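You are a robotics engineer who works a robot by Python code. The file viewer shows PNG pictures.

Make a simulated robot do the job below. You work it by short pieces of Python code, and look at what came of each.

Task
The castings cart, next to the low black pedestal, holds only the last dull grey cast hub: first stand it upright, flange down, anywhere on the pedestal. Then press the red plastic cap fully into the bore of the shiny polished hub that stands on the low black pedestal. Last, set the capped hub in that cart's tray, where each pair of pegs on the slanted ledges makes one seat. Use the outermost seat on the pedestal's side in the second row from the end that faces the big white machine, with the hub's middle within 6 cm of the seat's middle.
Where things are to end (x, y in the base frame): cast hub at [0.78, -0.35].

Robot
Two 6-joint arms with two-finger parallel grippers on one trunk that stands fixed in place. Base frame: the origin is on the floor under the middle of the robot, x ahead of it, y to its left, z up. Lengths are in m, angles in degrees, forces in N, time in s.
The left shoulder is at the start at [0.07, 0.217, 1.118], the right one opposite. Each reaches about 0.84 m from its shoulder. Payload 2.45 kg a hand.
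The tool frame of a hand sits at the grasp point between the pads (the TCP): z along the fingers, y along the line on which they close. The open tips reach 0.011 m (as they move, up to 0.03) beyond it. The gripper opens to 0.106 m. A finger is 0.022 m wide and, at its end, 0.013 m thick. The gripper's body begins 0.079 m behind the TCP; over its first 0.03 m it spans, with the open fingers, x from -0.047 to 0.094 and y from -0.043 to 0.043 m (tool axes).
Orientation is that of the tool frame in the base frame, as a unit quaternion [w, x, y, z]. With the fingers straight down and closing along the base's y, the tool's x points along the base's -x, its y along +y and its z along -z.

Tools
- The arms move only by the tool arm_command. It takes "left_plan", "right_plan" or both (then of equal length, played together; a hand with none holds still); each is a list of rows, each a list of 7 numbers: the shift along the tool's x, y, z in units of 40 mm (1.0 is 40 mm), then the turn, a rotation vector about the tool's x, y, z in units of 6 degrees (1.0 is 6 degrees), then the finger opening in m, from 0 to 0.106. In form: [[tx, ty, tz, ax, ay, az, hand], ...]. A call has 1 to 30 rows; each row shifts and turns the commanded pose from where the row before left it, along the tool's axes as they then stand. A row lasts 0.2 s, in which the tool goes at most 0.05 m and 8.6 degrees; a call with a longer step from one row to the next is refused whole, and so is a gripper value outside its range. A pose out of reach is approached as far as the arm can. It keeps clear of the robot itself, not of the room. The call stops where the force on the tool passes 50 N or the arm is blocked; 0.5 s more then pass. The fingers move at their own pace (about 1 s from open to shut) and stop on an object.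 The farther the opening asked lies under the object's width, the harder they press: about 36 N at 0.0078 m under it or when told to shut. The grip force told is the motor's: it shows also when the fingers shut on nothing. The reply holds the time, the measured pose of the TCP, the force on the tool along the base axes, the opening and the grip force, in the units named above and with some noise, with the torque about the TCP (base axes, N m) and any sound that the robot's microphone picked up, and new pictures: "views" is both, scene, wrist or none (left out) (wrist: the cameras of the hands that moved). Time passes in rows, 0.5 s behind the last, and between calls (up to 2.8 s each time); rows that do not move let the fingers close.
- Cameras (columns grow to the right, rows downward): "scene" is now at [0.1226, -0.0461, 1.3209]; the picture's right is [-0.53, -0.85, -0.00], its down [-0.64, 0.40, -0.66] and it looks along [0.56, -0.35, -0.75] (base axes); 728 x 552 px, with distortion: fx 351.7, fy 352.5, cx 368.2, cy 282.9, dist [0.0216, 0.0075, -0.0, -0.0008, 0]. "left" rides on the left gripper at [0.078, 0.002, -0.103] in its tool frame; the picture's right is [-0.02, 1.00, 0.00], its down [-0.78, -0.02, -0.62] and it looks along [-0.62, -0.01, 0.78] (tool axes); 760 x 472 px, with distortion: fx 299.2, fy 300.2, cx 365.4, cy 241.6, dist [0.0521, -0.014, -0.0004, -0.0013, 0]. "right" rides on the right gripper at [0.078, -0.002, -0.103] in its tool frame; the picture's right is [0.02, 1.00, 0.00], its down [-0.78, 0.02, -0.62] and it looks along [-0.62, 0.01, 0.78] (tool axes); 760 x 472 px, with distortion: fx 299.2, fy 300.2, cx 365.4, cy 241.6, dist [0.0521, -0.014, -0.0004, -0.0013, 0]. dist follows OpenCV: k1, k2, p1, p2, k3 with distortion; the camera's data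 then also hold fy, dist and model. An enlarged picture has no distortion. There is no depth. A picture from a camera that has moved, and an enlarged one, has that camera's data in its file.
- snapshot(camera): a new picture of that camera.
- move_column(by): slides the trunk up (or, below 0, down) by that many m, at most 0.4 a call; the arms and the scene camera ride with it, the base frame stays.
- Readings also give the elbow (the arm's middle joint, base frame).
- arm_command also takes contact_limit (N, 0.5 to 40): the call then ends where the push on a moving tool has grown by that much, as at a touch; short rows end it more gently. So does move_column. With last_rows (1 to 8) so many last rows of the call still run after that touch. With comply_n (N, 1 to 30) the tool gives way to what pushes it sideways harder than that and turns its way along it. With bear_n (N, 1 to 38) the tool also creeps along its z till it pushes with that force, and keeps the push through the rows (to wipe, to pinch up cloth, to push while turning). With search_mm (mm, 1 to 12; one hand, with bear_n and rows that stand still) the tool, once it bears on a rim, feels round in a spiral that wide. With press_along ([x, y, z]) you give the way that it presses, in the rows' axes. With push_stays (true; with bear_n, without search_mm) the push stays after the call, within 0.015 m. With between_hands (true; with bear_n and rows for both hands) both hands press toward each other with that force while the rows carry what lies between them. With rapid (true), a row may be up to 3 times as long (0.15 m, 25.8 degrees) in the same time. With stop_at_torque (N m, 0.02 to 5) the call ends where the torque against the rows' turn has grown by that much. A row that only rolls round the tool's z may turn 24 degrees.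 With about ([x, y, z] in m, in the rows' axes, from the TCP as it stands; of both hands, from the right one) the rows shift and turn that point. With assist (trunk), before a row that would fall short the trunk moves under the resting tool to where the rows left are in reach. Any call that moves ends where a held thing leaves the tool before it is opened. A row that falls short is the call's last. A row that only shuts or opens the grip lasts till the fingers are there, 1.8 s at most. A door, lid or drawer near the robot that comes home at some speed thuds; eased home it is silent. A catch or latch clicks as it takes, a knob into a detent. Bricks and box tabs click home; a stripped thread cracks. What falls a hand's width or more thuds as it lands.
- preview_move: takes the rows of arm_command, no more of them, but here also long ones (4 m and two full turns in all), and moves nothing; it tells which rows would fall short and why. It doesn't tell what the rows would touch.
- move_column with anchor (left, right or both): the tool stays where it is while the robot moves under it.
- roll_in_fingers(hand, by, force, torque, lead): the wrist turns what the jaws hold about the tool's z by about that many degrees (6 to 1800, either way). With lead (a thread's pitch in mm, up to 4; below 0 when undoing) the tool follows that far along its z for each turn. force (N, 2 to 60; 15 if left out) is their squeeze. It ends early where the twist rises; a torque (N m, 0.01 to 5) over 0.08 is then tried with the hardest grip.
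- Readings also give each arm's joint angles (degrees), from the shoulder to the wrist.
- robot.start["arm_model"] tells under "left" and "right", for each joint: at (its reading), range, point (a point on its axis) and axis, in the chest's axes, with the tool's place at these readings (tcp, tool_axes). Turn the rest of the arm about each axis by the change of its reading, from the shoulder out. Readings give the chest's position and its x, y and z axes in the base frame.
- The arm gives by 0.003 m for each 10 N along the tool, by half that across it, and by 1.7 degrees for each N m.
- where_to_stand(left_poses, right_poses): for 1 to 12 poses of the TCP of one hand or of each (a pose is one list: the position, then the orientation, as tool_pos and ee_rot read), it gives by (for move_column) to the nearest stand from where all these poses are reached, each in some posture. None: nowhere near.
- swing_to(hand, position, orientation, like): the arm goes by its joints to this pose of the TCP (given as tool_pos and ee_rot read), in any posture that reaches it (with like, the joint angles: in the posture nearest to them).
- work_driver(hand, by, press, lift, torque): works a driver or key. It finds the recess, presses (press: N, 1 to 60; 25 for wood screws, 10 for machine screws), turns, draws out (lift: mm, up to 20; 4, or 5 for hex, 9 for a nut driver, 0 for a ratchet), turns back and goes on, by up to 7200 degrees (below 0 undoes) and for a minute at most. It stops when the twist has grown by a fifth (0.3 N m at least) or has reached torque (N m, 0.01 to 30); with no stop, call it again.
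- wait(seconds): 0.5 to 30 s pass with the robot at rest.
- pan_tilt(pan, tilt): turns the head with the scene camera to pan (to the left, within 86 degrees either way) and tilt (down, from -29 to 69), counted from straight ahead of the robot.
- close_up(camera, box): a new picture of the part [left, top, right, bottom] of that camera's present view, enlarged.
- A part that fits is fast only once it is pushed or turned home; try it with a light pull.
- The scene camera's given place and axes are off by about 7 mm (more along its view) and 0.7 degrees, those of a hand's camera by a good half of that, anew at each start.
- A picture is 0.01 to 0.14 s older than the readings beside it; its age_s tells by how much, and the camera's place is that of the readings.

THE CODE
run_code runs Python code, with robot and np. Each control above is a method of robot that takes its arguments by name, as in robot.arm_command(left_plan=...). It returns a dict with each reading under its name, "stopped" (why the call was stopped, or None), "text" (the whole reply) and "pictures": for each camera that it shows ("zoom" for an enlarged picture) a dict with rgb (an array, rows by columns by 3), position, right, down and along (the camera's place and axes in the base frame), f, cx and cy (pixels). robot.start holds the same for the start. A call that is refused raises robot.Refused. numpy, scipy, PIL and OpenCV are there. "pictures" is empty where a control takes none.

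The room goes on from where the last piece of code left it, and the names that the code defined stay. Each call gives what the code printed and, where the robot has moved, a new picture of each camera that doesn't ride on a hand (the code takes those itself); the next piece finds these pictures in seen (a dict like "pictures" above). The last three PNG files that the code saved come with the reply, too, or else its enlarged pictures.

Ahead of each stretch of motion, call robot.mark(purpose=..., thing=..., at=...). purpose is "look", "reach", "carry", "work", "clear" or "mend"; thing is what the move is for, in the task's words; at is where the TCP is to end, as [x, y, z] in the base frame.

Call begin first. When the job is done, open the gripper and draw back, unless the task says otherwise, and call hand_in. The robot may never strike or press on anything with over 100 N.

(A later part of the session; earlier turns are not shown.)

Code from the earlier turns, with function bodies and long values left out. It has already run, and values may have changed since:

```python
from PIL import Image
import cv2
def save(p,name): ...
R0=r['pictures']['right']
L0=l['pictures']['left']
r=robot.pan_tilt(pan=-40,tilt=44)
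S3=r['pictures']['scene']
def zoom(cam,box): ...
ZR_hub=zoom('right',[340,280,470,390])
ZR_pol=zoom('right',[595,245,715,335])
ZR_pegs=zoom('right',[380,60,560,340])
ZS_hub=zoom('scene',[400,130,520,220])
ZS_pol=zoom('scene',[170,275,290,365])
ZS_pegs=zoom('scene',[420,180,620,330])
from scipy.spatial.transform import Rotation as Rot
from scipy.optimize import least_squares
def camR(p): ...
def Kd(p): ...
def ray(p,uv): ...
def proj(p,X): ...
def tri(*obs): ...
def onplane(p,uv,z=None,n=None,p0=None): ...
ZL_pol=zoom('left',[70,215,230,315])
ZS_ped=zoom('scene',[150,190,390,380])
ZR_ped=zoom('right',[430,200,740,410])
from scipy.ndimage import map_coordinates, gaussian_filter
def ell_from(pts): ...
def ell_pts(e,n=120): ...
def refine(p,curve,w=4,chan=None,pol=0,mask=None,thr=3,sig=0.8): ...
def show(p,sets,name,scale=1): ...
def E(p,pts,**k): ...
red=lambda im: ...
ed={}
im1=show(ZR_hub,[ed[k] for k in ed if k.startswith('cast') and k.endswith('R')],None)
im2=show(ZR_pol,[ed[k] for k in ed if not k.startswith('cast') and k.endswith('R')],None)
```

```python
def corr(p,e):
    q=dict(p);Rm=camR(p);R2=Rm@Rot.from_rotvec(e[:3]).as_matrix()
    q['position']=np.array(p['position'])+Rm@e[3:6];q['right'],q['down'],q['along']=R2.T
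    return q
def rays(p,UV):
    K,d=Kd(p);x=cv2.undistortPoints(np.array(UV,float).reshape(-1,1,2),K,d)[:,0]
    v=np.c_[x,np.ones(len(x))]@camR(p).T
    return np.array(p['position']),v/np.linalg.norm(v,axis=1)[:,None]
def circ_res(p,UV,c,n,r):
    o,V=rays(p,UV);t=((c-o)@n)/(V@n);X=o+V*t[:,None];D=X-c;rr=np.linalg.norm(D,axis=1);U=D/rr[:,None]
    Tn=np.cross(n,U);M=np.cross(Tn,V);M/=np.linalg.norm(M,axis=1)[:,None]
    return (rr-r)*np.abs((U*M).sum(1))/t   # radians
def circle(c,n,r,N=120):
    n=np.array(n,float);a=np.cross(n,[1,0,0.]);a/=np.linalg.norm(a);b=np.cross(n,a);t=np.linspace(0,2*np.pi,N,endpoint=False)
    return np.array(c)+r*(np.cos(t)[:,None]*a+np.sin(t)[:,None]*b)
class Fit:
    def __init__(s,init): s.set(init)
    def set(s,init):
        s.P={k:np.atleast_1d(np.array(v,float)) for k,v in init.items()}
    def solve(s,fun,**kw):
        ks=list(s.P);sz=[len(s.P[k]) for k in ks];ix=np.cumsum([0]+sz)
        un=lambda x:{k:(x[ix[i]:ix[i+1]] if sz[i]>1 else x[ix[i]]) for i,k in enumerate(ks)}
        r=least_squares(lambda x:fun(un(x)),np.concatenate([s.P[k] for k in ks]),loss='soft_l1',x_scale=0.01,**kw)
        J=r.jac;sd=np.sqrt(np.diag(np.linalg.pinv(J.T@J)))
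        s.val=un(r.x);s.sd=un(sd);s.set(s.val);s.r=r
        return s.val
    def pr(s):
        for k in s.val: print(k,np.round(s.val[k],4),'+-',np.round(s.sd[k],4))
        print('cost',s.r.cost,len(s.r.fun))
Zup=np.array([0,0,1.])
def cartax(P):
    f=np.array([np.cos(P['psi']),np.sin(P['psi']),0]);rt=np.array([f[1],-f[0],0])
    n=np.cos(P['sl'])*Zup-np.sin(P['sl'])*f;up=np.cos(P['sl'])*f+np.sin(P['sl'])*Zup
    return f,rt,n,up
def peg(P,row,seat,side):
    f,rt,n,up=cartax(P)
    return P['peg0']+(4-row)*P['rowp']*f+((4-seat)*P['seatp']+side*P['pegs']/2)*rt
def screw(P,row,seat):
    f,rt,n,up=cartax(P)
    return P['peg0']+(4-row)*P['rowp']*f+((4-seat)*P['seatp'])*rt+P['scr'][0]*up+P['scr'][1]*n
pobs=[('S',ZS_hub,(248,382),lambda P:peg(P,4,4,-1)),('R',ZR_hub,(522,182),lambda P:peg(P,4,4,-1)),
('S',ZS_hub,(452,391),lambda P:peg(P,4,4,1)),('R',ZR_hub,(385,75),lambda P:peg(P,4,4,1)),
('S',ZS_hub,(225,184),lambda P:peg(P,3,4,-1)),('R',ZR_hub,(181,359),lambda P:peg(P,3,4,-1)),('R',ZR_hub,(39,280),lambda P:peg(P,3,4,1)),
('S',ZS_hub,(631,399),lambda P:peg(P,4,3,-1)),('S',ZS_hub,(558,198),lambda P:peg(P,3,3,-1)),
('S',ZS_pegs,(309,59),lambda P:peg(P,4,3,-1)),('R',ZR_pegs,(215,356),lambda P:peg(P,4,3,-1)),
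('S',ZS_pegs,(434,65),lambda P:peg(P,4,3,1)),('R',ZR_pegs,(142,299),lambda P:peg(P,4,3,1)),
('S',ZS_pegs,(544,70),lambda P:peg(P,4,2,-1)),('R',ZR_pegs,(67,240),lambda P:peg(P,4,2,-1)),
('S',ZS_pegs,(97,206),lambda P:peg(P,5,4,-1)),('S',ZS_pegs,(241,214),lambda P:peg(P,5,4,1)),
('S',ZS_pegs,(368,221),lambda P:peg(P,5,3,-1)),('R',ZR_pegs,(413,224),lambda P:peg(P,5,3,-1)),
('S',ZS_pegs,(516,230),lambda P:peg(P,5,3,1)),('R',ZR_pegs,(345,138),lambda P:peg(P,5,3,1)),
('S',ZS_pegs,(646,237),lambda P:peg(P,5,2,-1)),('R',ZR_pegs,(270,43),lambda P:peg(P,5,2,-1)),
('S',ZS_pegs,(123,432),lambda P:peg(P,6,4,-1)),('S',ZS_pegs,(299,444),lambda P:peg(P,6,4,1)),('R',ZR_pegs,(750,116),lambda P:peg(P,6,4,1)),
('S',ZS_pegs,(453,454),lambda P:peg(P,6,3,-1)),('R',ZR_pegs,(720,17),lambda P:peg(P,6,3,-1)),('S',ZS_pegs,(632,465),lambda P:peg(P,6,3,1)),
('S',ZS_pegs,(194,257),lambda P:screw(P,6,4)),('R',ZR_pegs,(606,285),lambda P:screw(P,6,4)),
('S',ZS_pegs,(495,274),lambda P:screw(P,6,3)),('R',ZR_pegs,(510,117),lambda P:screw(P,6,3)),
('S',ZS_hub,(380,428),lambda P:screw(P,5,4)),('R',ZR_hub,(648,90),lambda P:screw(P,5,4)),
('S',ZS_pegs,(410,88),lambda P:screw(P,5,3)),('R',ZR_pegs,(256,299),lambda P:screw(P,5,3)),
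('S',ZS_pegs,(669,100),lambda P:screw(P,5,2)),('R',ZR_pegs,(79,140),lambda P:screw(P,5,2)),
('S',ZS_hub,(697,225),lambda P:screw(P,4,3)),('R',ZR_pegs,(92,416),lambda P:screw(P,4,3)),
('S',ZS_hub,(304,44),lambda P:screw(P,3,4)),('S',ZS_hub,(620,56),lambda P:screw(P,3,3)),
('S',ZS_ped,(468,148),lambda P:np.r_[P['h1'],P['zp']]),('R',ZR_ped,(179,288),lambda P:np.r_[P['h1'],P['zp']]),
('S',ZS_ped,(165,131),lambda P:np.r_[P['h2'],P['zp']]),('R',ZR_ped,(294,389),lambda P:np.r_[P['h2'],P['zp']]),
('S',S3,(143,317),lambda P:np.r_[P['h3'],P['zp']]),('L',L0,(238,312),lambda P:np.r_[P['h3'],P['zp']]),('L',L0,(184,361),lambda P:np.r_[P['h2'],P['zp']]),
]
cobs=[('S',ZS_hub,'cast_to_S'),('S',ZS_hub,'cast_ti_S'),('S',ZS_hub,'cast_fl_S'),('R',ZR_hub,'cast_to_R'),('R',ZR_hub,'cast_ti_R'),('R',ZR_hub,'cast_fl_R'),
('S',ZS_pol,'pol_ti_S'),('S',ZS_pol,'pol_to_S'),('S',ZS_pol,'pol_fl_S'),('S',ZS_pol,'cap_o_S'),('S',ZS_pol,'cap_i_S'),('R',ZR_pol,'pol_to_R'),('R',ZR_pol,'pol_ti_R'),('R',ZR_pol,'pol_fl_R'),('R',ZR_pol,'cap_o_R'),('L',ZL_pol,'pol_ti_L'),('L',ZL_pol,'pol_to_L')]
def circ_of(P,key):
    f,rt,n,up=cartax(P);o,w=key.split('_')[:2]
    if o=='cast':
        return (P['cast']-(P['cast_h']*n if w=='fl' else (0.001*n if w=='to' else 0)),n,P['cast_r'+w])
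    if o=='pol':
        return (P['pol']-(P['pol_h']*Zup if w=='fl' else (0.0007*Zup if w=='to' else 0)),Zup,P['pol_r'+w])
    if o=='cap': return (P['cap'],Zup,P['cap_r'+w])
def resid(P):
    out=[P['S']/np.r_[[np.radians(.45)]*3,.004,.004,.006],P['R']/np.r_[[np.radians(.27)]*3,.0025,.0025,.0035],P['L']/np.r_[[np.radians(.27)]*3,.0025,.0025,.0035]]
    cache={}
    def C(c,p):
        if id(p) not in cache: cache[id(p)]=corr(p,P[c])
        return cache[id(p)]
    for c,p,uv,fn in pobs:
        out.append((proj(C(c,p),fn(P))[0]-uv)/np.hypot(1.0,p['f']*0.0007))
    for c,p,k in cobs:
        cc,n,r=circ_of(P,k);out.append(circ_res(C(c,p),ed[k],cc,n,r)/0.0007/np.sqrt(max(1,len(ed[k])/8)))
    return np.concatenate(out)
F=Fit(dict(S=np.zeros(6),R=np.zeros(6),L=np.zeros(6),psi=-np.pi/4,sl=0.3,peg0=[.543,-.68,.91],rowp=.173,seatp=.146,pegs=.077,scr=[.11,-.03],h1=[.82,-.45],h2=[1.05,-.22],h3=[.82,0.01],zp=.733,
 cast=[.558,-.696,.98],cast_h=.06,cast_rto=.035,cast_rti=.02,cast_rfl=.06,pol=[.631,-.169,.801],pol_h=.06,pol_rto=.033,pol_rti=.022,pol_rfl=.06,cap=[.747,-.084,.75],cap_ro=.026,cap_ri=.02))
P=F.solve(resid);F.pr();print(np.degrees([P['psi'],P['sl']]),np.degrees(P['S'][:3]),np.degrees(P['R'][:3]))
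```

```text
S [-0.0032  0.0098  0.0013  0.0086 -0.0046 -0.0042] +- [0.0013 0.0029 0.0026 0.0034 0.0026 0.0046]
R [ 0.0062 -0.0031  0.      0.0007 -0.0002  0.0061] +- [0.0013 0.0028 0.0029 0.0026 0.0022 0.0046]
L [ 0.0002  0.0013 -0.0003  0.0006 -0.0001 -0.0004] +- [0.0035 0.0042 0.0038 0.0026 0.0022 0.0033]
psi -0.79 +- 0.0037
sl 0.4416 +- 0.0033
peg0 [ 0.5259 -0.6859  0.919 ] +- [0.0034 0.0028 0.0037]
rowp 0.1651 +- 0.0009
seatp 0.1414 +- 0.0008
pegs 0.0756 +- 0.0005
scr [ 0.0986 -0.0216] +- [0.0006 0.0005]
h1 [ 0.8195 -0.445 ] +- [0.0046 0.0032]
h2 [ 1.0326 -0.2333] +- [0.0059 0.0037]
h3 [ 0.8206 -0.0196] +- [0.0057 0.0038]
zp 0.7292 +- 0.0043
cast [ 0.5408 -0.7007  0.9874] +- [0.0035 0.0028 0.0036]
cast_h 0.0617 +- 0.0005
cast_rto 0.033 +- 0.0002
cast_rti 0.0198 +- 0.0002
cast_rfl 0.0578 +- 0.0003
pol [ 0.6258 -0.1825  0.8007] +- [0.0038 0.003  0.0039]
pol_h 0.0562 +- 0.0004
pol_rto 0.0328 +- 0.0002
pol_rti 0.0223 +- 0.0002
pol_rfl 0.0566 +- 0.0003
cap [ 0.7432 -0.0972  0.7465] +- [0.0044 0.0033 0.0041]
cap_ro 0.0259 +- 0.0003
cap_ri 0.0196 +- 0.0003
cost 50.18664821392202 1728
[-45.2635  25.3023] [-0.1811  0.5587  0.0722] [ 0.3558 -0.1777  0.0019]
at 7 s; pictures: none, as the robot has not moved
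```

```python
AM=robot.start['arm_model']
def q2R(q): return Rot.from_quat([q[1],q[2],q[3],q[0]]).as_matrix()
def R2q(R):
    x,y,z,w=Rot.from_matrix(R).as_quat();return [float(w),float(x),float(y),float(z)]
CH0=np.array(robot.start['chest position']);CA=np.array(robot.start['chest axes']).T
def fk(side,q,dz=0,allp=False):
    m=AM[side];R=np.eye(3);t=np.zeros(3);pts=[]
    for i in range(7):
        p=np.array(m['point'][i]);pts.append(R@p+t)
        a=np.array(m['axis'][i])
        if np.linalg.norm(a)<.5: continue
        Ri=Rot.from_rotvec(a/np.linalg.norm(a)*np.radians(q[i]-m['at'][i])).as_matrix()
        t=R@(p-Ri@p)+t;R=R@Ri
    T=R@np.array(m['tcp'])+t;Rt=R@np.array(m['tool_axes']).T
    o=CH0+[0,0,dz]
    if allp: return CA@T+o,CA@Rt,[CA@x+o for x in pts]
    return CA@T+o,CA@Rt
JI=[0,1,3,4,5,6]
def ik(side,pos,R,q0,dz=0):
    rg=np.array(AM[side]['range'])[JI]
    def full(x):
        q=np.zeros(7);q[JI]=x;return q
    def f(x):
        T,Rt=fk(side,full(x),dz)
        return np.r_[(T-pos)*1000,np.degrees(Rot.from_matrix(R.T@Rt).as_rotvec())*4]
    r=least_squares(f,np.clip(np.array(q0)[JI],rg[:,0]+.01,rg[:,1]-.01),bounds=(rg[:,0],rg[:,1]),max_nfev=60)
    return full(r.x),float(np.linalg.norm(r.fun))
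def ikall(side,pos,R,dz=0,n=25):
    rg=np.array(AM[side]['range']);rs=np.random.RandomState(0);sol=[]
    for i in range(n):
        q,e=ik(side,pos,R,rs.uniform(rg[:,0],rg[:,1]),dz)
        if e<1 and not any(np.abs(q-s).max()<2 for s in sol): sol.append(q)
    return sol
def tool(az,tilt,roll=0):
    # fingers point down, leaning toward azimuth az by tilt; closing axis level; camera on the near (robot) side
    R0=np.diag([-1.,1,-1])
    return Rot.from_euler('z',az,degrees=True).as_matrix()@Rot.from_euler('y',-tilt,degrees=True).as_matrix()@R0@Rot.from_euler('z',roll,degrees=True).as_matrix()
print(tool(0,30))
print(fk('right',r['right_joint angles']),r['right_tool_pos'])
f_,rt_,n_,up_=cartax(P)
G=P['cast']-0.025*n_
qR=r['right_joint angles']
for extra in (0,15,30):
  for dz in (0,-0.1):
    print('grasp',extra,dz,[np.round(s) for s in ikall('right',G,tool(-45,25+extra),dz,12)])
    print('place',extra,dz,[np.round(s) for s in ikall('right',np.array([.78,-.35,.78]),tool(-15,extra),dz-0.1,12)])
```

```text
[[-0.866  0.     0.5  ]
 [ 0.     1.     0.   ]
 [-0.5    0.    -0.866]]
(array([ 0.2548, -0.7737,  1.1048]), array([[-1.    ,  0.0004, -0.0009],
       [ 0.0004,  1.    ,  0.    ],
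       [ 0.0009,  0.    , -1.    ]])) [0.2558, -0.7746, 1.103]
grasp 0 0 [array([ 61.,  51.,   0.,  45.,  21., -89.,   7.]), array([ -49.,  129.,    0.,   45.,  -37.,   51., -167.])]
place 0 0 []
grasp 0 -0.1 [array([ 84.,  47.,   0.,  34.,   5., -95.,   0.])]
place 0 -0.1 []
grasp 15 0 [array([ 35.,  62.,   0.,  68.,  36., -76.,  23.]), array([ -31.,  118.,    0.,   68.,  -81.,   36., -138.])]
place 15 0 []
grasp 15 -0.1 [array([ 56.,  57.,   0.,  64.,  26., -89.,  13.]), array([ -23.,  123.,    0.,   64.,  -72.,   47., -148.])]
place 15 -0.1 []
grasp 30 0 [array([  9.,  77.,   0.,  82.,  39., -54.,  47.]), array([ -18.,  103.,    0.,   82., -128.,   38., -111.])]
place 30 0 [array([ 71.,  10.,   0.,  28.,   0., -69.,   6.])]
grasp 30 -0.1 [array([ 29.,  73.,   0.,  80.,  39., -69.,  33.]), array([  -6.,  107.,    0.,   80., -114.,   46., -126.])]
place 30 -0.1 [array([ 80.,  10.,   0.,  28.,  -1., -78.,   5.])]
at 7 s; pictures: none, as the robot has not moved
```

```python
Sc=corr(S3,P['S']);Rc=corr(R0,P['R'])
def cartco(X):
    d=np.atleast_2d(X)-P['peg0'];return np.c_[d@f_,d@rt_,np.atleast_2d(X)[:,2]]
# cart features
print('corner5',cartco(tri((corr(ZS_hub,P['S']),(222,403)),(corr(ZR_hub,P['R']),(724,190)))[0]))
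print('corner6',cartco(tri((corr(ZS_pegs,P['S']),(80,237)),(corr(ZR_pegs,P['R']),(623,340)))[0]))
for z in (0.8,0.83,0.86): print('tray corner',z,cartco(onplane(Sc,(435,357),z=z)),cartco(onplane(Sc,(583,366),z=z)),cartco(onplane(Sc,(421,120),z=z)))
print('plate',[cartco(onplane(Sc,(449,313),z=z)) for z in (.86,.88,.9)])
# pads in tool frame
Rt=q2R(robot.start['right_ee_rot']);Tp=np.array(robot.start['right_tool_pos'])
for uv,s in [((214,190),-1),((230,233),-1),((196,279),-1),((171,236),-1),((493,197),1),((476,238),1),((507,283),1),((528,240),1),((171,248),-1),((191,293),-1),((140,364),-1),((103,322),-1)]:
    X=onplane(R0,uv,n=Rt[:,1],p0=Tp+Rt[:,1]*s*0.053);print(uv,Rt.T@(X-Tp))
ZR_f=zoom('right',[0,170,380,472])
ZS_c=zoom('scene',[400,260,600,400])
```

```text
corner5 [[-0.06   -0.0543  0.9442]]
corner6 [[-0.2237 -0.0541  0.9434]]
tray corner 0.8 [[-0.3639 -0.0527  0.8   ]] [[-0.3584  0.2031  0.8   ]] [[ 0.7818 -0.0533  0.8   ]]
tray corner 0.83 [[-0.3846 -0.0579  0.83  ]] [[-0.3793  0.1836  0.83  ]] [[ 0.6968 -0.0584  0.83  ]]
tray corner 0.86 [[-0.4052 -0.0631  0.86  ]] [[-0.4003  0.1641  0.86  ]] [[ 0.6118 -0.0635  0.86  ]]
plate [array([[-0.3105, -0.0336,  0.86  ]]), array([[-0.3282, -0.0383,  0.88  ]]), array([[-0.346, -0.043,  0.9  ]])]
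(214, 190) [ 0.0245 -0.053  -0.008 ]
(230, 233) [ 0.0048 -0.053  -0.0069]
(196, 279) [ 0.0076 -0.053  -0.0349]
(171, 236) [ 0.0259 -0.053  -0.0365]
(493, 197) [0.0163 0.053  0.0054]
(476, 238) [-0.0074  0.053   0.0086]
(507, 283) [-0.0018  0.053  -0.0255]
(528, 240) [ 0.0188  0.053  -0.0262]
(171, 248) [ 0.0233 -0.053  -0.0385]
(191, 293) [ 0.0061 -0.053  -0.0394]
(140, 364) [ 0.0083 -0.053  -0.0636]
(103, 322) [ 0.0249 -0.053  -0.0639]
at 7 s; pictures: 022_zoom.png, 023_zoom.png
```

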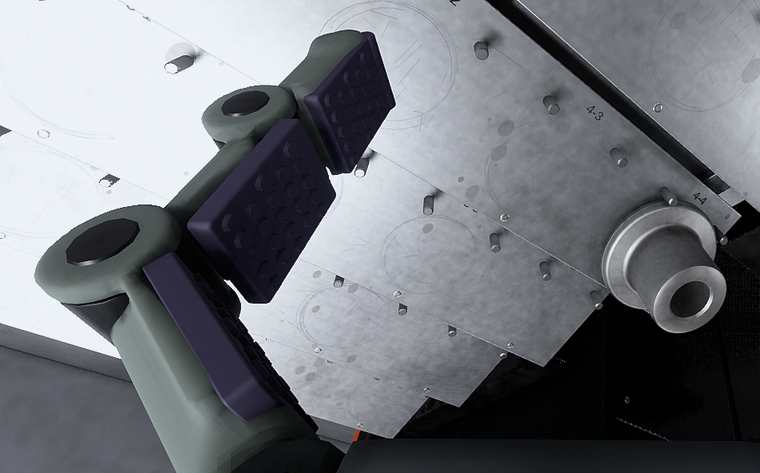

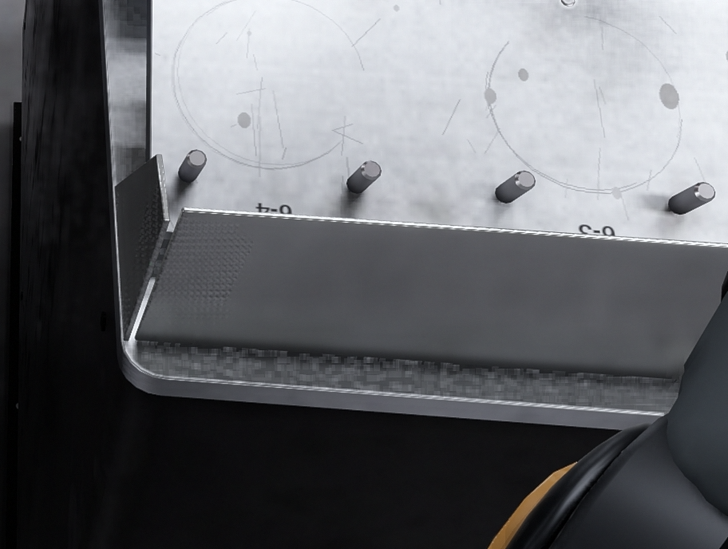

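```python
ZP1=zoom('right',[120,180,280,290])
ZP2=zoom('right',[430,185,590,295])
ZP3=zoom('right',[380,170,760,472])
```

```text
at 7 s; pictures: 024_zoom.png, 025_zoom.png, 026_zoom.png
```

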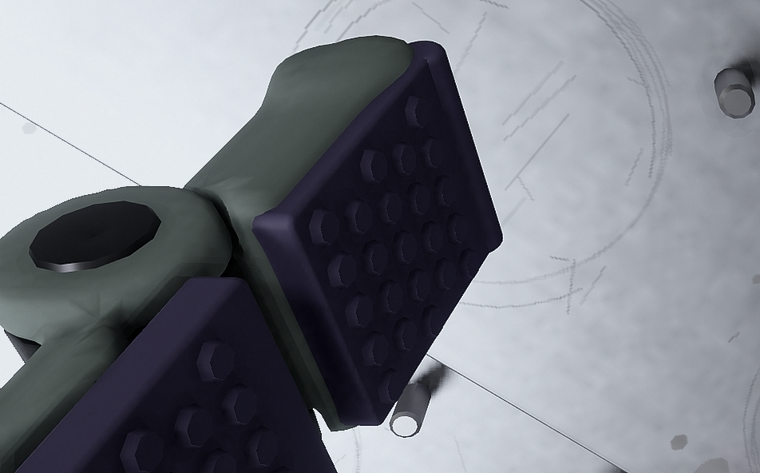

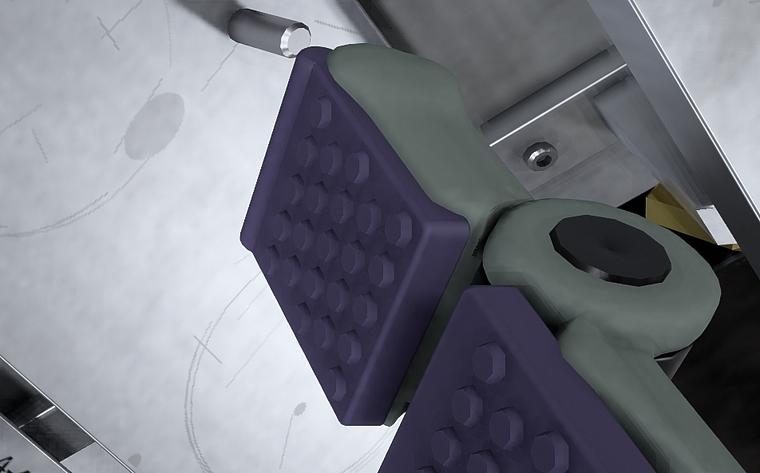

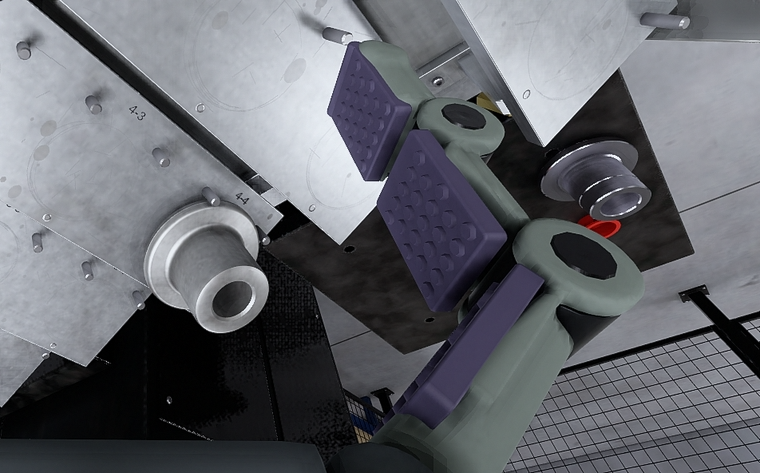

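```python
Rt0=camR(R0)@np.array([[0.0217,0.9998,0.0],[-0.783,0.017,-0.6219],[-0.6217,0.0134,0.7832]])
print(Rt.T@camR(R0), Rt.T@(R0['position']-Tp))
pairs=[((ZP1,(414,112)),(ZP2,(322,112))),((ZP1,(323,227)),(ZP2,(400,229))),((ZP1,(387,385)),(ZP2,(335,385))),((ZP1,(501,243)),(ZP2,(241,242))),
((ZP1,(440,45)),(ZP2,(301,50))),((ZP1,(95,235)),(ZP2,(611,249))),((ZR_f,(103,240)),(ZP3,(584,255))),((ZP1,(215,360)),(ZP2,(489,363))),((ZR_f,(268,302)),(ZP3,(433,311)))]
# all of these zooms share one pose reading
Rr=camR(ZP1);print(ZP1['position'],ZR_f['position'],ZP3['position'])
CT=np.array([[0.0217,-0.783,-0.6217],[0.9998,0.017,0.0134],[0.0001,-0.6219,0.7832]]);u,s,vt=np.linalg.svd(CT);CT=u@vt
CP=np.array([0.078,-0.0016,-0.103])
def intool(p):
    q=dict(p);q['position']=CP;q['right'],q['down'],q['along']=CT.T;return q
for (a,ua),(b,ub) in pairs:
    o,v1=ray(intool(a),ua);o,v2=ray(intool(b),ub)
    t=np.linalg.lstsq(np.c_[-v1,v2],[0,.106,0],rcond=None)[0]
    print(o+t[0]*v1,o+t[1]*v2)
```

```text
[[ 0.0217 -0.783  -0.6217]
 [ 0.9998  0.017   0.0134]
 [ 0.0001 -0.6218  0.7831]] [ 0.078  -0.0008 -0.1031]
[ 0.1781 -0.7756  1.2058] [ 0.1781 -0.7756  1.2058] [ 0.1781 -0.7756  1.2058]
[ 0.0176 -0.0576 -0.0074] [ 0.0177  0.0484 -0.0073]
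[ 0.018  -0.0575 -0.0245] [ 0.0181  0.0485 -0.0245]
[ 0.0017 -0.0577 -0.0246] [ 0.0015  0.0483 -0.0247]
[-0.0021 -0.0577 -0.0002] [-0.0023  0.0483 -0.0004]
[ 0.0199 -0.0576  0.0001] [ 0.0197  0.0484 -0.    ]
[ 0.0319 -0.057  -0.0437] [ 0.0317  0.049  -0.0439]
[ 0.0325 -0.0571 -0.0699] [ 0.0324  0.0489 -0.0702]
[ 0.0185 -0.0575 -0.0398] [ 0.0185  0.0485 -0.0397]
[ 0.0016 -0.0575 -0.0595] [ 0.0014  0.0485 -0.0597]
at 7 s; pictures: none, as the robot has not moved
```

```python
def cart_dist(X):
    c=cartco(X)
    def box(lo,hi):
        d=np.maximum(np.maximum(np.array(lo)-c,c-np.array(hi)),0);return np.linalg.norm(d,axis=1)
    return np.minimum.reduce([box([-0.41,-0.075,0],[0.65,0.52,0.86]),box([-0.37,-0.065,0],[0.65,0.52,0.92]),box([-0.28,-0.06,0],[0.65,0.52,0.946])])
def armclear(q,dz=0):
    T,Rt_,pts=fk('right',q,dz,True)
    out=[]
    for a,b,rad in [(pts[1],pts[3],0.062),(pts[3],pts[5],0.052),(pts[5],T-0.12*Rt_[:,2],0.05)]:
        X=a+np.linspace(0,1,12)[:,None]*(b-a);out.append(cart_dist(X).min()-rad)
    return np.round(out,3),np.round(pts[3],2)
for extra in (30,34,38):
  for dz in (0.05,0,-0.05,-0.1,-0.15):
    print('grasp',extra,dz,[(np.round(s),armclear(s,dz)) for s in ikall('right',G,tool(-45,25+extra,180),dz,6)])
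    print('   place',extra,dz,[(np.round(s),armclear(s,dz)) for s in ikall('right',np.array([.78,-.35,.78]),tool(-12,extra,180),dz,6)])
```

```text
grasp 30 0.05 [(array([   6.,   72.,    0.,   80., -146.,   50.,   49.]), (array([0.108, 0.088, 0.038]), array([ 0.11, -0.5 ,  1.08]))), (array([   6.,   72.,    0.,   80.,   34.,  -50., -132.]), (array([0.108, 0.088, 0.038]), array([ 0.11, -0.5 ,  1.08])))]
   place 30 0.05 []
grasp 30 0 [(array([ -18.,  102.,    0.,   82., -128.,   38.,   69.]), (array([0.192, 0.091, 0.038]), array([ 0.12, -0.51,  1.17]))), (array([   9.,   78.,    0.,   82.,   39.,  -54., -133.]), (array([0.086, 0.076, 0.038]), array([ 0.11, -0.51,  1.06])))]
   place 30 0 []
grasp 30 -0.05 [(array([  -9.,  102.,    0.,   82., -122.,   44.,   60.]), (array([0.148, 0.091, 0.038]), array([ 0.11, -0.51,  1.12]))), (array([  16.,   78.,    0.,   82.,   42.,  -60., -138.]), (array([0.045, 0.052, 0.038]), array([ 0.12, -0.51,  1.02])))]
   place 30 -0.05 []
grasp 30 -0.1 [(array([  -6.,  107.,    0.,   80., -114.,   46.,   54.]), (array([0.126, 0.091, 0.038]), array([ 0.11, -0.5 ,  1.1 ]))), (array([  29.,   73.,    0.,   80.,   39.,  -69., -147.]), (array([-0.011, -0.001,  0.038]), array([ 0.14, -0.5 ,  0.96])))]
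   place 30 -0.1 []
grasp 30 -0.15 [(array([  -6.,  113.,    0.,   77., -105.,   46.,   50.]), (array([0.11 , 0.088, 0.038]), array([ 0.11, -0.49,  1.08]))), (array([  44.,   67.,    0.,   77.,   32.,  -78., -156.]), (array([-0.045, -0.051,  0.038]), array([ 0.17, -0.49,  0.9 ]))), (array([  -6.,  113.,    0.,   77.,   76.,  -46., -130.]), (array([0.11 , 0.088, 0.038]), array([ 0.11, -0.49,  1.08])))]
   place 30 -0.15 []
grasp 34 0.05 [(array([   1.,   75.,    0.,   82., -151.,   46.,   57.]), (array([0.117, 0.078, 0.031]), array([ 0.1 , -0.5 ,  1.09]))), (array([   1.,   75.,    0.,   82.,   29.,  -46., -123.]), (array([0.117, 0.079, 0.031]), array([ 0.1 , -0.5 ,  1.09])))]
   place 34 0.05 []
grasp 34 0 [(array([ -13.,   96.,    0.,   84., -139.,   40.,   71.]), (array([0.165, 0.078, 0.031]), array([ 0.11, -0.51,  1.14]))), (array([  -1.,   84.,    0.,   84.,   37.,  -47., -121.]), (array([0.113, 0.079, 0.031]), array([ 0.1 , -0.51,  1.09])))]
   place 34 0 []
grasp 34 -0.05 [(array([   1.,   90.,    0.,   84., -136.,   49.,   56.]), (array([0.096, 0.075, 0.031]), array([ 0.1 , -0.51,  1.07]))), (array([   1.,   90.,    0.,   84.,   44.,  -49., -124.]), (array([0.096, 0.075, 0.031]), array([ 0.1 , -0.51,  1.07])))]
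   place 34 -0.05 []
grasp 34 -0.1 [(array([  -0.,   99.,    0.,   83., -126.,   49.,   56.]), (array([0.094, 0.074, 0.031]), array([ 0.1 , -0.51,  1.07]))), (array([  19.,   81.,    0.,   83.,   41.,  -61., -138.]), (array([0.015, 0.022, 0.031]), array([ 0.11, -0.51,  0.98])))]
   place 34 -0.1 []
grasp 34 -0.15 [(array([  -2.,  108.,    0.,   81., -115.,   47.,   54.]), (array([0.091, 0.071, 0.031]), array([ 0.1 , -0.5 ,  1.06]))), (array([  36.,   72.,    0.,   81.,   35.,  -72., -150.]), (array([-0.035, -0.044,  0.031]), array([ 0.15, -0.5 ,  0.91]))), (array([  -2.,  108.,    0.,   81.,   65.,  -47., -126.]), (array([0.091, 0.071, 0.031]), array([ 0.1 , -0.5 ,  1.06])))]
   place 34 -0.15 []
grasp 38 0.05 [(array([  -3.,   76.,    0.,   83., -158.,   43.,   65.]), (array([0.124, 0.065, 0.023]), array([ 0.1 , -0.51,  1.1 ]))), (array([  -3.,   76.,    0.,   83.,   22.,  -43., -115.]), (array([0.124, 0.065, 0.023]), array([ 0.1 , -0.51,  1.1 ])))]
   place 38 0.05 []
grasp 38 0 []
   place 38 0 []
grasp 38 -0.05 []
   place 38 -0.05 []
grasp 38 -0.1 []
   place 38 -0.1 []
grasp 38 -0.15 [(array([   4.,  101.,    0.,   84., -127.,   49.,   55.]), (array([0.062, 0.05 , 0.023]), array([ 0.1 , -0.51,  1.03]))), (array([  27.,   79.,    0.,   84.,   38.,  -64., -142.]), (array([-0.022, -0.025,  0.023]), array([ 0.12, -0.51,  0.93]))), (array([   4.,  101.,    0.,   84.,   53.,  -49., -125.]), (array([0.062, 0.05 , 0.023]), array([ 0.1 , -0.51,  1.03])))]
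   place 38 -0.15 []
at 7 s; pictures: none, as the robot has not moved
```

```python
def tryik(pos,R,dz,q0=[60,20,0,40,10,-70,-160]):
    q,e=ik('right',np.array(pos),R,q0,dz);return np.round(q),round(e,1),armclear(q,dz)
for extra in (30,33,36):
  for az in (-45,-35,-25,-18):
    for dz in (0,-0.08,-0.15):
        t=tryik([.78,-.35,.78],tool(az,extra,180),dz)
        if t[1]<12: print('place',extra,az,dz,t)
for tilt in (15,20,25):
  for az in (-30,-15,0):
    for dz in (-0.08,-0.15):
        t=tryik([.743,-.097,.765],tool(az,tilt,180),dz)
        if t[1]<12: print('cap',tilt,az,dz,t)
for az in (-45,-30,-15):
    for dz in (-0.08,-0.15):
        print('pol',az,dz,tryik([.626,-.1825,.78],tool(az,0,180),dz))
for dz in (0,-0.05,-0.1,-0.15):
    print('seat',dz,tryik(G-0.165*f_,tool(-45,25,180),dz))
```

```text
-0.24,  0.97])))
place 30 -35 -0.08 (array([  78.,    7.,    0.,   11.,  -14.,  -62., -147.]), 4.6, (array([0.096, 0.109, 0.279]), array([ 0.37, -0.25,  1.  ])))
place 30 -35 -0.15 (array([  84.,    7.,    0.,   11.,  -14.,  -69., -149.]), 1.5, (array([0.079, 0.094, 0.281]), array([ 0.37, -0.25,  0.97])))
place 30 -25 0 (array([  70.,    8.,    0.,   11.,   -8.,  -51., -159.]), 10.4, (array([0.117, 0.127, 0.259]), array([ 0.36, -0.26,  1.05])))
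place 30 -25 -0.08 (array([  74.,    8.,    0.,   19.,   -7.,  -64., -161.]), 0.0, (array([0.08 , 0.091, 0.268]), array([ 0.36, -0.26,  0.98])))
place 30 -25 -0.15 (array([  76.,    8.,    0.,   26.,   -7.,  -74., -162.]), 0.0, (array([0.056, 0.076, 0.268]), array([ 0.36, -0.26,  0.93])))
place 30 -18 0 (array([  70.,    9.,    0.,   11.,   -3.,  -51., -169.]), 8.1, (array([0.113, 0.123, 0.25 ]), array([ 0.36, -0.26,  1.05])))
place 30 -18 -0.08 (array([  71.,    9.,    0.,   24.,   -2.,  -66., -170.]), 0.0, (array([0.067, 0.077, 0.256]), array([ 0.36, -0.27,  0.97])))
place 30 -18 -0.15 (array([  74.,   10.,    0.,   30.,   -2.,  -75., -171.]), 0.0, (array([0.046, 0.065, 0.256]), array([ 0.36, -0.27,  0.92])))
place 33 -45 -0.08 (array([  77.,    5.,    0.,   11.,  -22.,  -63., -134.]), 7.6, (array([0.103, 0.116, 0.286]), array([ 0.37, -0.24,  1.  ])))
place 33 -45 -0.15 (array([  84.,    5.,    0.,   11.,  -22.,  -69., -136.]), 4.0, (array([0.086, 0.102, 0.289]), array([ 0.37, -0.24,  0.96])))
place 33 -35 0 (array([  70.,    6.,    0.,   11.,  -17.,  -51., -143.]), 10.6, (array([0.122, 0.132, 0.272]), array([ 0.36, -0.25,  1.04])))
place 33 -35 -0.08 (array([  73.,    6.,    0.,   20.,  -15.,  -64., -147.]), 0.0, (array([0.086, 0.097, 0.28 ]), array([ 0.36, -0.25,  0.98])))
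place 33 -35 -0.15 (array([  75.,    6.,    0.,   28.,  -14.,  -74., -150.]), 0.0, (array([0.06, 0.08, 0.28]), array([ 0.36, -0.25,  0.92])))
place 33 -25 0 (array([  70.,    8.,    0.,   11.,  -10.,  -49., -157.]), 4.3, (array([0.116, 0.126, 0.26 ]), array([ 0.36, -0.26,  1.04])))
place 33 -25 -0.08 (array([  66.,    8.,    0.,   31.,   -7.,  -67., -160.]), 0.0, (array([0.066, 0.076, 0.264]), array([ 0.35, -0.26,  0.95])))
place 33 -25 -0.15 (array([  71.,    8.,    0.,   36.,   -7.,  -75., -162.]), 0.0, (array([0.042, 0.061, 0.264]), array([ 0.36, -0.26,  0.9 ])))
place 33 -18 0 (array([  70.,    9.,    0.,   11.,   -4.,  -48., -168.]), 1.6, (array([0.112, 0.122, 0.249]), array([ 0.36, -0.26,  1.04])))
place 33 -18 -0.08 (array([  65.,   10.,    0.,   34.,   -2.,  -67., -169.]), 0.0, (array([0.056, 0.066, 0.251]), array([ 0.35, -0.27,  0.94])))
place 33 -18 -0.15 (array([  69.,   10.,    0.,   38.,   -2.,  -75., -170.]), 0.0, (array([0.034, 0.051, 0.251]), array([ 0.35, -0.27,  0.89])))
place 36 -45 -0.08 (array([  77.,    4.,    0.,   11.,  -25.,  -61., -132.]), 2.8, (array([0.104, 0.117, 0.29 ]), array([ 0.37, -0.24,  1.  ])))
place 36 -45 -0.15 (array([  79.,    4.,    0.,   20.,  -23.,  -71., -136.]), 0.0, (array([0.076, 0.099, 0.292]), array([ 0.37, -0.24,  0.94])))
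place 36 -35 0 (array([  69.,    6.,    0.,   11.,  -20.,  -49., -141.]), 5.5, (array([0.122, 0.132, 0.274]), array([ 0.36, -0.25,  1.04])))
place 36 -35 -0.08 (array([  66.,    6.,    0.,   31.,  -16.,  -66., -147.]), 0.0, (array([0.076, 0.087, 0.279]), array([ 0.35, -0.25,  0.95])))
place 36 -35 -0.15 (array([  70.,    6.,    0.,   36.,  -16.,  -75., -150.]), 0.0, (array([0.05 , 0.069, 0.279]), array([ 0.36, -0.25,  0.9 ])))
place 36 -25 0 (array([  64.,    7.,    0.,   20.,  -10.,  -50., -157.]), 0.0, (array([0.098, 0.108, 0.26 ]), array([ 0.35, -0.26,  1.02])))
place 36 -25 -0.08 (array([  62.,    8.,    0.,   38.,   -8.,  -66., -160.]), 0.0, (array([0.057, 0.067, 0.26 ]), array([ 0.34, -0.26,  0.93])))
place 36 -25 -0.15 (array([  66.,    8.,    0.,   42.,   -8.,  -75., -162.]), 0.0, (array([0.035, 0.052, 0.26 ]), array([ 0.35, -0.26,  0.88])))
place 36 -18 0 (array([  61.,    9.,    0.,   26.,   -3.,  -52., -167.]), 0.0, (array([0.081, 0.091, 0.246]), array([ 0.34, -0.26,  1.  ])))
place 36 -18 -0.08 (array([  60.,   10.,    0.,   41.,   -2.,  -66., -169.]), 0.0, (array([0.045, 0.055, 0.246]), array([ 0.34, -0.27,  0.92])))
place 36 -18 -0.15 (array([  65.,   10.,    0.,   45.,   -2.,  -75., -170.]), 0.0, (array([0.025, 0.043, 0.246]), array([ 0.35, -0.27,  0.87])))
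cap 15 -15 -0.08 (array([  78.,  -12.,    0.,   11.,   -9.,  -74., -152.]), 9.9, (array([0.167, 0.193, 0.416]), array([ 0.36, -0.15,  1.01])))
cap 15 -15 -0.15 (array([  85.,  -12.,    0.,   11.,   -8.,  -81., -153.]), 7.4, (array([0.139, 0.178, 0.419]), array([ 0.36, -0.15,  0.97])))
cap 15 0 -0.08 (array([  78.,  -11.,    0.,   11.,   -5.,  -74., -169.]), 6.3, (array([0.163, 0.187, 0.41 ]), array([ 0.36, -0.16,  1.01])))
cap 15 0 -0.15 (array([  85.,  -11.,    0.,   11.,   -4.,  -80., -169.]), 3.9, (array([0.136, 0.173, 0.412]), array([ 0.36, -0.16,  0.97])))
cap 20 -30 -0.08 (array([  78.,  -14.,    0.,   11.,  -17.,  -73., -134.]), 7.0, (array([0.174, 0.201, 0.425]), array([ 0.36, -0.14,  1.  ])))
cap 20 -30 -0.15 (array([  84.,  -15.,    0.,   11.,  -15.,  -80., -135.]), 4.1, (array([0.145, 0.185, 0.428]), array([ 0.36, -0.14,  0.97])))
cap 20 -15 -0.08 (array([  73.,  -13.,    0.,   20.,  -13.,  -76., -152.]), 0.0, (array([0.159, 0.184, 0.418]), array([ 0.36, -0.15,  0.98])))
cap 20 -15 -0.15 (array([  76.,  -13.,    0.,   27.,  -12.,  -85., -153.]), 0.0, (array([0.129, 0.164, 0.418]), array([ 0.36, -0.15,  0.93])))
cap 20 0 -0.08 (array([  68.,  -12.,    0.,   30.,   -8.,  -78., -170.]), 0.0, (array([0.144, 0.164, 0.403]), array([ 0.35, -0.16,  0.95])))
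cap 20 0 -0.15 (array([  72.,  -12.,    0.,   34.,   -7.,  -87., -170.]), 0.0, (array([0.119, 0.151, 0.403]), array([ 0.36, -0.16,  0.91])))
cap 25 -30 -0.08 (array([  72.,  -16.,    0.,   20.,  -23.,  -75., -133.]), 0.0, (array([0.165, 0.192, 0.428]), array([ 0.35, -0.14,  0.98])))
cap 25 -30 -0.15 (array([  74.,  -16.,    0.,   28.,  -22.,  -85., -137.]), 0.0, (array([0.135, 0.173, 0.428]), array([ 0.35, -0.13,  0.92])))
cap 25 -15 -0.08 (array([  63.,  -15.,    0.,   37.,  -18.,  -78., -153.]), 0.0, (array([0.145, 0.165, 0.409]), array([ 0.34, -0.14,  0.93])))
cap 25 -15 -0.15 (array([  67.,  -15.,    0.,   41.,  -17.,  -86., -155.]), 0.0, (array([0.125, 0.158, 0.409]), array([ 0.35, -0.14,  0.88])))
cap 25 0 -0.08 (array([  59.,  -13.,    0.,   43.,  -11.,  -79., -171.]), 0.0, (array([0.132, 0.15 , 0.39 ]), array([ 0.34, -0.15,  0.92])))
cap 25 0 -0.15 (array([  65.,  -13.,    0.,   46.,  -10.,  -87., -171.]), 0.0, (array([0.116, 0.147, 0.39 ]), array([ 0.35, -0.15,  0.87])))
pol -45 -0.08 (array([  53.,   -4.,    0.,   62.,   -3., -115., -133.]), 5.0, (array([0.088, 0.1  , 0.305]), array([ 0.32, -0.2 ,  0.88])))
pol -45 -0.15 (array([  67.,   -4.,    0.,   47.,   -2., -115., -132.]), 34.3, (array([0.085, 0.108, 0.327]), array([ 0.36, -0.2 ,  0.88])))
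pol -30 -0.08 (array([  53.,   -4.,    0.,   62.,   -3., -115., -148.]), 5.1, (array([0.088, 0.1  , 0.305]), array([ 0.32, -0.2 ,  0.88])))
pol -30 -0.15 (array([  67.,   -4.,    0.,   47.,   -2., -115., -147.]), 34.3, (array([0.085, 0.108, 0.327]), array([ 0.36, -0.2 ,  0.88])))
pol -15 -0.08 (array([  53.,   -4.,    0.,   62.,   -3., -115., -163.]), 5.1, (array([0.088, 0.1  , 0.305]), array([ 0.32, -0.2 ,  0.88])))
pol -15 -0.15 (array([  67.,   -4.,    0.,   47.,   -2., -115., -162.]), 34.4, (array([0.085, 0.108, 0.327]), array([ 0.36, -0.2 ,  0.88])))
seat 0 (array([   9.,   90.,    0.,   93.,   73.,  -88., -132.]), 38.6, (array([0.147, 0.15 , 0.085]), array([ 0.1 , -0.51,  1.12])))
seat -0.05 (array([  17.,   90.,    0.,   93.,   73.,  -95., -135.]), 30.3, (array([0.104, 0.114, 0.087]), array([ 0.1 , -0.51,  1.08])))
seat -0.1 (array([  26.,   90.,    0.,   93.,   73., -101., -137.]), 17.0, (array([0.061, 0.071, 0.085]), array([ 0.1 , -0.51,  1.03])))
seat -0.15 (array([  38.,   84.,    0.,   93.,   67., -110., -141.]), 0.0, (array([0.   , 0.01 , 0.078]), array([ 0.11, -0.51,  0.96])))
at 7 s; pictures: none, as the robot has not moved
```

```python
RL=np.c_[up_,-rt_,n_]
print(np.linalg.det(RL))
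for beta in (0,-15,-30,-45):
    for dz in (0,-0.04,-0.08):
        Rg=RL@tool(beta,32,180)
        print('grasp',beta,dz,tryik(G,Rg,dz,[30,60,0,70,30,-60,-140]),'pre',tryik(G-0.08*Rg[:,2],Rg,dz,[30,60,0,70,30,-60,-140])[:2])
for al in (15,22):
  for beta in (0,-20,-40,-60):
    for dz in (0,-0.08):
        Rg=RL@tool(beta,al,180);Gs=G-0.165*f_
        print('seat',al,beta,dz,tryik(Gs,Rg,dz,[30,60,0,70,30,-60,-140]),'pre',tryik(Gs+0.07*n_,Rg,dz,[30,60,0,70,30,-60,-140])[:2])
```

```text
1.0
grasp 0 0 (array([   4.,   80.,    0.,   83.,   38.,  -51., -127.]), 0.0, (array([0.097, 0.079, 0.034]), array([ 0.1 , -0.51,  1.07]))) pre (array([   3.,   90.,    0.,   94.,   43.,  -65., -118.]), 39.8)
grasp 0 -0.04 (array([   8.,   83.,    0.,   83.,   41.,  -54., -130.]), 0.0, (array([0.072, 0.065, 0.034]), array([ 0.11, -0.51,  1.04]))) pre (array([  10.,   90.,    0.,   93.,   46.,  -69., -124.]), 36.2)
grasp 0 -0.08 (array([  18.,   79.,    0.,   83.,   41.,  -61., -138.]), 0.0, (array([0.025, 0.034, 0.034]), array([ 0.12, -0.51,  1.  ]))) pre (array([  17.,   90.,    0.,   93.,   49.,  -73., -130.]), 29.1)
grasp -15 0 (array([  18.,   67.,    0.,   82.,   22.,  -65., -121.]), 0.0, (array([0.043, 0.049, 0.035]), array([ 0.13, -0.49,  1.02]))) pre (array([   2.,   90.,    0.,   98.,   38.,  -71., -100.]), 14.1)
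grasp -15 -0.04 (array([  23.,   67.,    0.,   82.,   24.,  -70., -125.]), 0.0, (array([0.013, 0.023, 0.035]), array([ 0.14, -0.49,  0.98]))) pre (array([   9.,   90.,    0.,   97.,   40.,  -74., -106.]), 11.3)
grasp -15 -0.08 (array([  31.,   66.,    0.,   81.,   23.,  -74., -131.]), 0.0, (array([-0.02 , -0.01 ,  0.035]), array([ 0.16, -0.49,  0.95]))) pre (array([  15.,   90.,    0.,   97.,   42.,  -77., -111.]), 5.2)
grasp -30 0 (array([  28.,   57.,    0.,   78.,   10.,  -75., -114.]), 0.0, (array([0.015, 0.025, 0.037]), array([ 0.17, -0.47,  0.99]))) pre (array([  21.,   67.,    0.,   96.,   19.,  -88., -105.]), 0.0)
grasp -30 -0.04 (array([  34.,   57.,    0.,   78.,   10.,  -79., -118.]), 0.0, (array([-0.014, -0.004,  0.037]), array([ 0.18, -0.47,  0.96]))) pre (array([  28.,   65.,    0.,   95.,   17.,  -92., -111.]), 0.0)
grasp -30 -0.08 (array([  40.,   56.,    0.,   77.,    8.,  -83., -123.]), 0.0, (array([-0.042, -0.032,  0.037]), array([ 0.2 , -0.46,  0.93]))) pre (array([  38.,   61.,    0.,   93.,   13.,  -97., -119.]), 0.0)
grasp -45 0 (array([  38.,   49.,    0.,   71.,   -2.,  -82., -107.]), 0.0, (array([0.005, 0.015, 0.042]), array([ 0.21, -0.44,  0.98]))) pre (array([  35.,   51.,    0.,   87.,    0.,  -97., -105.]), 0.0)
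grasp -45 -0.04 (array([  43.,   49.,    0.,   71.,   -2.,  -86., -111.]), 0.0, (array([-0.022, -0.012,  0.042]), array([ 0.22, -0.44,  0.96]))) pre (array([  42.,   50.,    0.,   86.,   -2., -100., -110.]), 0.0)
grasp -45 -0.08 (array([  49.,   49.,    0.,   70.,   -5.,  -88., -115.]), 0.0, (array([-0.048, -0.038,  0.042]), array([ 0.24, -0.44,  0.93]))) pre (array([  50.,   47.,    0.,   84.,   -6., -103., -116.]), 0.0)
seat 15 0 0 (array([   4.,   90.,    0.,  102.,   57.,  -84., -119.]), 65.6, (array([0.145, 0.139, 0.071]), array([ 0.1 , -0.51,  1.12]))) pre (array([  17.,   90.,    0.,  107.,   61.,  -98., -121.]), 69.3)
seat 15 0 -0.08 (array([  20.,   90.,    0.,  101.,   62.,  -94., -128.]), 53.4, (array([0.077, 0.087, 0.08 ]), array([ 0.1 , -0.51,  1.05]))) pre (array([  32.,   90.,    0.,  105.,   64., -105., -130.]), 45.2)
seat 15 -20 0 (array([  4.,  90.,   0., 104.,  55., -88., -97.]), 52.5, (array([0.145, 0.137, 0.067]), array([ 0.1 , -0.51,  1.12]))) pre (array([  16.,   90.,    0.,  108.,   58., -101., -100.]), 56.6)
seat 15 -20 -0.08 (array([  18.,   90.,    0.,  103.,   59.,  -97., -106.]), 41.3, (array([0.076, 0.086, 0.075]), array([ 0.1 , -0.51,  1.05]))) pre (array([  31.,   90.,    0.,  106.,   62., -107., -109.]), 33.7)
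seat 15 -40 0 (array([  4.,  90.,   0., 104.,  55., -90., -78.]), 38.3, (array([0.145, 0.137, 0.067]), array([ 0.1 , -0.51,  1.12]))) pre (array([  16.,   90.,    0.,  108.,   58., -103.,  -80.]), 42.5)
seat 15 -40 -0.08 (array([ 18.,  90.,   0., 103.,  58., -99., -86.]), 27.4, (array([0.076, 0.086, 0.072]), array([ 0.1 , -0.51,  1.05]))) pre (array([  30.,   90.,    0.,  107.,   61., -110.,  -89.]), 20.1)
seat 15 -60 0 (array([  4.,  90.,   0., 103.,  57., -93., -59.]), 24.8, (array([0.145, 0.139, 0.069]), array([ 0.1 , -0.51,  1.12]))) pre (array([  16.,   90.,    0.,  107.,   60., -105.,  -62.]), 28.9)
seat 15 -60 -0.08 (array([  18.,   90.,    0.,  103.,   59., -102.,  -67.]), 13.5, (array([0.076, 0.086, 0.071]), array([ 0.1 , -0.51,  1.05]))) pre (array([  29.,   90.,    0.,  106.,   61., -112.,  -69.]), 6.4)
seat 22 0 0 (array([   1.,   90.,    0.,  107.,   48.,  -83., -110.]), 74.8, (array([0.143, 0.125, 0.058]), array([ 0.1 , -0.51,  1.12]))) pre (array([  15.,   90.,    0.,  111.,   53.,  -97., -115.]), 79.8)
seat 22 0 -0.08 (array([  17.,   90.,    0.,  105.,   55.,  -93., -122.]), 65.7, (array([0.075, 0.085, 0.073]), array([ 0.1 , -0.51,  1.05]))) pre (array([  30.,   90.,    0.,  109.,   59., -104., -126.]), 58.1)
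seat 22 -20 0 (array([  0.,  90.,   0., 109.,  45., -88., -90.]), 54.9, (array([0.143, 0.121, 0.054]), array([ 0.1 , -0.51,  1.12]))) pre (array([  13.,   90.,    0.,  113.,   50., -101.,  -94.]), 60.4)
seat 22 -20 -0.08 (array([  16.,   90.,    0.,  107.,   51.,  -97., -101.]), 47.1, (array([0.075, 0.085, 0.065]), array([ 0.1 , -0.51,  1.05]))) pre (array([  28.,   90.,    0.,  111.,   55., -107., -105.]), 40.5)
seat 22 -40 0 (array([  1.,  90.,   0., 108.,  46., -92., -72.]), 34.5, (array([0.143, 0.123, 0.056]), array([ 0.1 , -0.51,  1.12]))) pre (array([  13.,   90.,    0.,  113.,   51., -104.,  -76.]), 40.0)
seat 22 -40 -0.08 (array([  15.,   90.,    0.,  107.,   51., -100.,  -82.]), 26.7, (array([0.074, 0.084, 0.062]), array([ 0.1 , -0.51,  1.05]))) pre (array([  27.,   90.,    0.,  111.,   54., -110.,  -86.]), 20.7)
seat 22 -60 0 (array([  2.,  90.,   0., 107.,  50., -95., -55.]), 15.6, (array([0.144, 0.13 , 0.06 ]), array([ 0.1 , -0.51,  1.12]))) pre (array([  13.,   90.,    0.,  111.,   53., -107.,  -59.]), 20.8)
seat 22 -60 -0.08 (array([  16.,   90.,    0.,  106.,   53., -104.,  -64.]), 6.9, (array([0.075, 0.085, 0.061]), array([ 0.1 , -0.51,  1.05]))) pre (array([  27.,   90.,    0.,  110.,   55., -113.,  -67.]), 1.0)
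at 7 s; pictures: none, as the robot has not moved
```

```python
def T2(pos,R,dz,q0=[30,55,0,70,20,-70,-130]):
    q,e=ik('right',np.array(pos),R,q0,dz);return f"{np.round(q).astype(int)[JI]} e{e:.0f} c{armclear(q,dz)[0].min():.3f}"
for beta in (-15,-30,-40):
    for dz in (0.05,0.1,0.15):
        Rg=RL@tool(beta,32,180)
        print('grasp',beta,dz,T2(G,Rg,dz),'| pre',T2(G-0.08*Rg[:,2],Rg,dz),'| lift',T2(G+0.07*n_,Rg,dz))
Gs=G-0.165*f_
for al,beta in [(0,0),(0,-45),(20,-60),(20,-90),(20,-120)]:
    for dz in (0.0,0.1,0.2,0.3):
        Rg=RL@tool(beta,al,180)
        print('seat',al,beta,dz,T2(Gs,Rg,dz),'| pre',T2(Gs+0.06*n_,Rg,dz))
```

```text
grasp -15 0.05 [  14   63   80   18  -61 -119] e0 c0.035 | pre [ -7  90  98  33 -65 -93] e13 c0.078 | lift [  -1   87   91   35  -61 -102] e0 c0.098
grasp -15 0.1 [  12   58   76   13  -56 -117] e0 c0.035 | pre [-15  90  97  28 -60 -85] e5 c0.077 | lift [   0   77   90   26  -61 -104] e0 c0.098
grasp -15 0.15 [  12   53   71    7  -50 -116] e0 c0.035 | pre [-10  74  95  17 -60 -93] e0 c0.078 | lift [   1   68   87   18  -59 -106] e0 c0.098
grasp -30 0.05 [  23   55   76    7  -70 -111] e0 c0.037 | pre [  13   66   95   17  -83 -100] e0 c0.083 | lift [  20   65   87   17  -79 -107] e0 c0.083
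grasp -30 0.1 [  21   52   73    4  -65 -108] e0 c0.037 | pre [  9  62  94  12 -78 -97] e0 c0.083 | lift [  15   62   86   14  -75 -103] e0 c0.101
grasp -30 0.15 [  20   47   67   -1  -59 -106] e0 c0.037 | pre [  7  57  90   6 -74 -96] e0 c0.083 | lift [  12   58   83    9  -70 -101] e0 c0.101
grasp -40 0.05 [  30   50   72    1  -75 -105] e0 c0.040 | pre [  24   55   90    6  -90 -101] e0 c0.051 | lift [  28   57   84    8  -86 -105] e0 c0.063
grasp -40 0.1 [  27   47   69   -2  -70 -102] e0 c0.040 | pre [ 19  53  89   3 -85 -97] e0 c0.086 | lift [  22   56   82    7  -81 -100] e0 c0.099
grasp -40 0.15 [ 25  44  63  -6 -64 -99] e0 c0.040 | pre [ 16  49  86   0 -80 -94] e0 c0.088 | lift [ 19  53  80   3 -76 -97] e0 c0.103
seat 0 0 0.0 [   9   90   93   72  -88 -132] e39 c0.085 | pre [  19   90   97   73 -100 -131] e42 c0.145
seat 0 0 0.1 [  -9   90   94   69  -72 -125] e39 c0.076 | pre [   1   90   98   70  -85 -125] e55 c0.136
seat 0 0 0.2 [ -27   90   94   63  -51 -116] e14 c0.073 | pre [ -18   90   98   64  -66 -117] e44 c0.124
seat 0 0 0.3 [ -13   59   85   41  -56 -131] e0 c0.077 | pre [ -36   90   97   55  -44 -106] e7 c0.128
seat 0 -45 0.0 [  9  90  93  72 -88 -87] e39 c0.085 | pre [  19   90   97   73 -100  -86] e42 c0.145
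seat 0 -45 0.1 [ -9  90  94  69 -72 -80] e39 c0.076 | pre [  1  90  98  70 -85 -80] e55 c0.136
seat 0 -45 0.2 [-27  90  94  63 -51 -71] e14 c0.073 | pre [-18  90  98  64 -66 -72] e44 c0.124
seat 0 -45 0.3 [-13  59  84  41 -56 -86] e0 c0.077 | pre [-36  90  97  55 -44 -61] e7 c0.128
seat 20 -60 0.0 [  3  90 106  52 -95 -56] e18 c0.063 | pre [  12   90  109   55 -105  -59] e23 c0.120
seat 20 -60 0.1 [-15  90 106  46 -81 -46] e11 c0.060 | pre [ -6  90 110  49 -93 -48] e27 c0.114
seat 20 -60 0.2 [-11  64 100  23 -80 -56] e0 c0.062 | pre [-23  90 109  42 -77 -37] e10 c0.113
seat 20 -60 0.3 [ -6  44  86   5 -71 -64] e0 c0.062 | pre [-14  57 100  15 -78 -55] e0 c0.116
seat 20 -90 0.0 [  13   80  101   49 -106  -38] e0 c0.071 | pre [  14   90  105   61 -108  -34] e2 c0.125
seat 20 -90 0.1 [  1  74 100  42 -96 -33] e0 c0.071 | pre [ -3  90 106  58 -95 -25] e9 c0.124
seat 20 -90 0.2 [  0  57  93  25 -91 -38] e0 c0.071 | pre [ -9  76 104  43 -90 -25] e0 c0.125
seat 20 -90 0.3 [  2  42  80  11 -80 -43] e0 c0.071 | pre [ -5  53  94  21 -87 -35] e0 c0.125
seat 20 -120 0.0 [  23   71   93   47 -115  -18] e4 c0.063 | pre [  22   83   99   62 -115  -11] e9 c0.119
seat 20 -120 0.1 [  11   67   92   44 -104  -14] e0 c0.080 | pre [  0  90 100  68 -96  -2] e0 c0.134
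seat 20 -120 0.2 [  7  56  86  33 -95 -16] e0 c0.080 | pre [ -1  71  97  49 -96  -6] e0 c0.134
seat 20 -120 0.3 [  8  44  73  21 -84 -21] e0 c0.080 | pre [  0  54  88  31 -91 -12] e0 c0.134
at 7 s; pictures: none, as the robot has not moved
```

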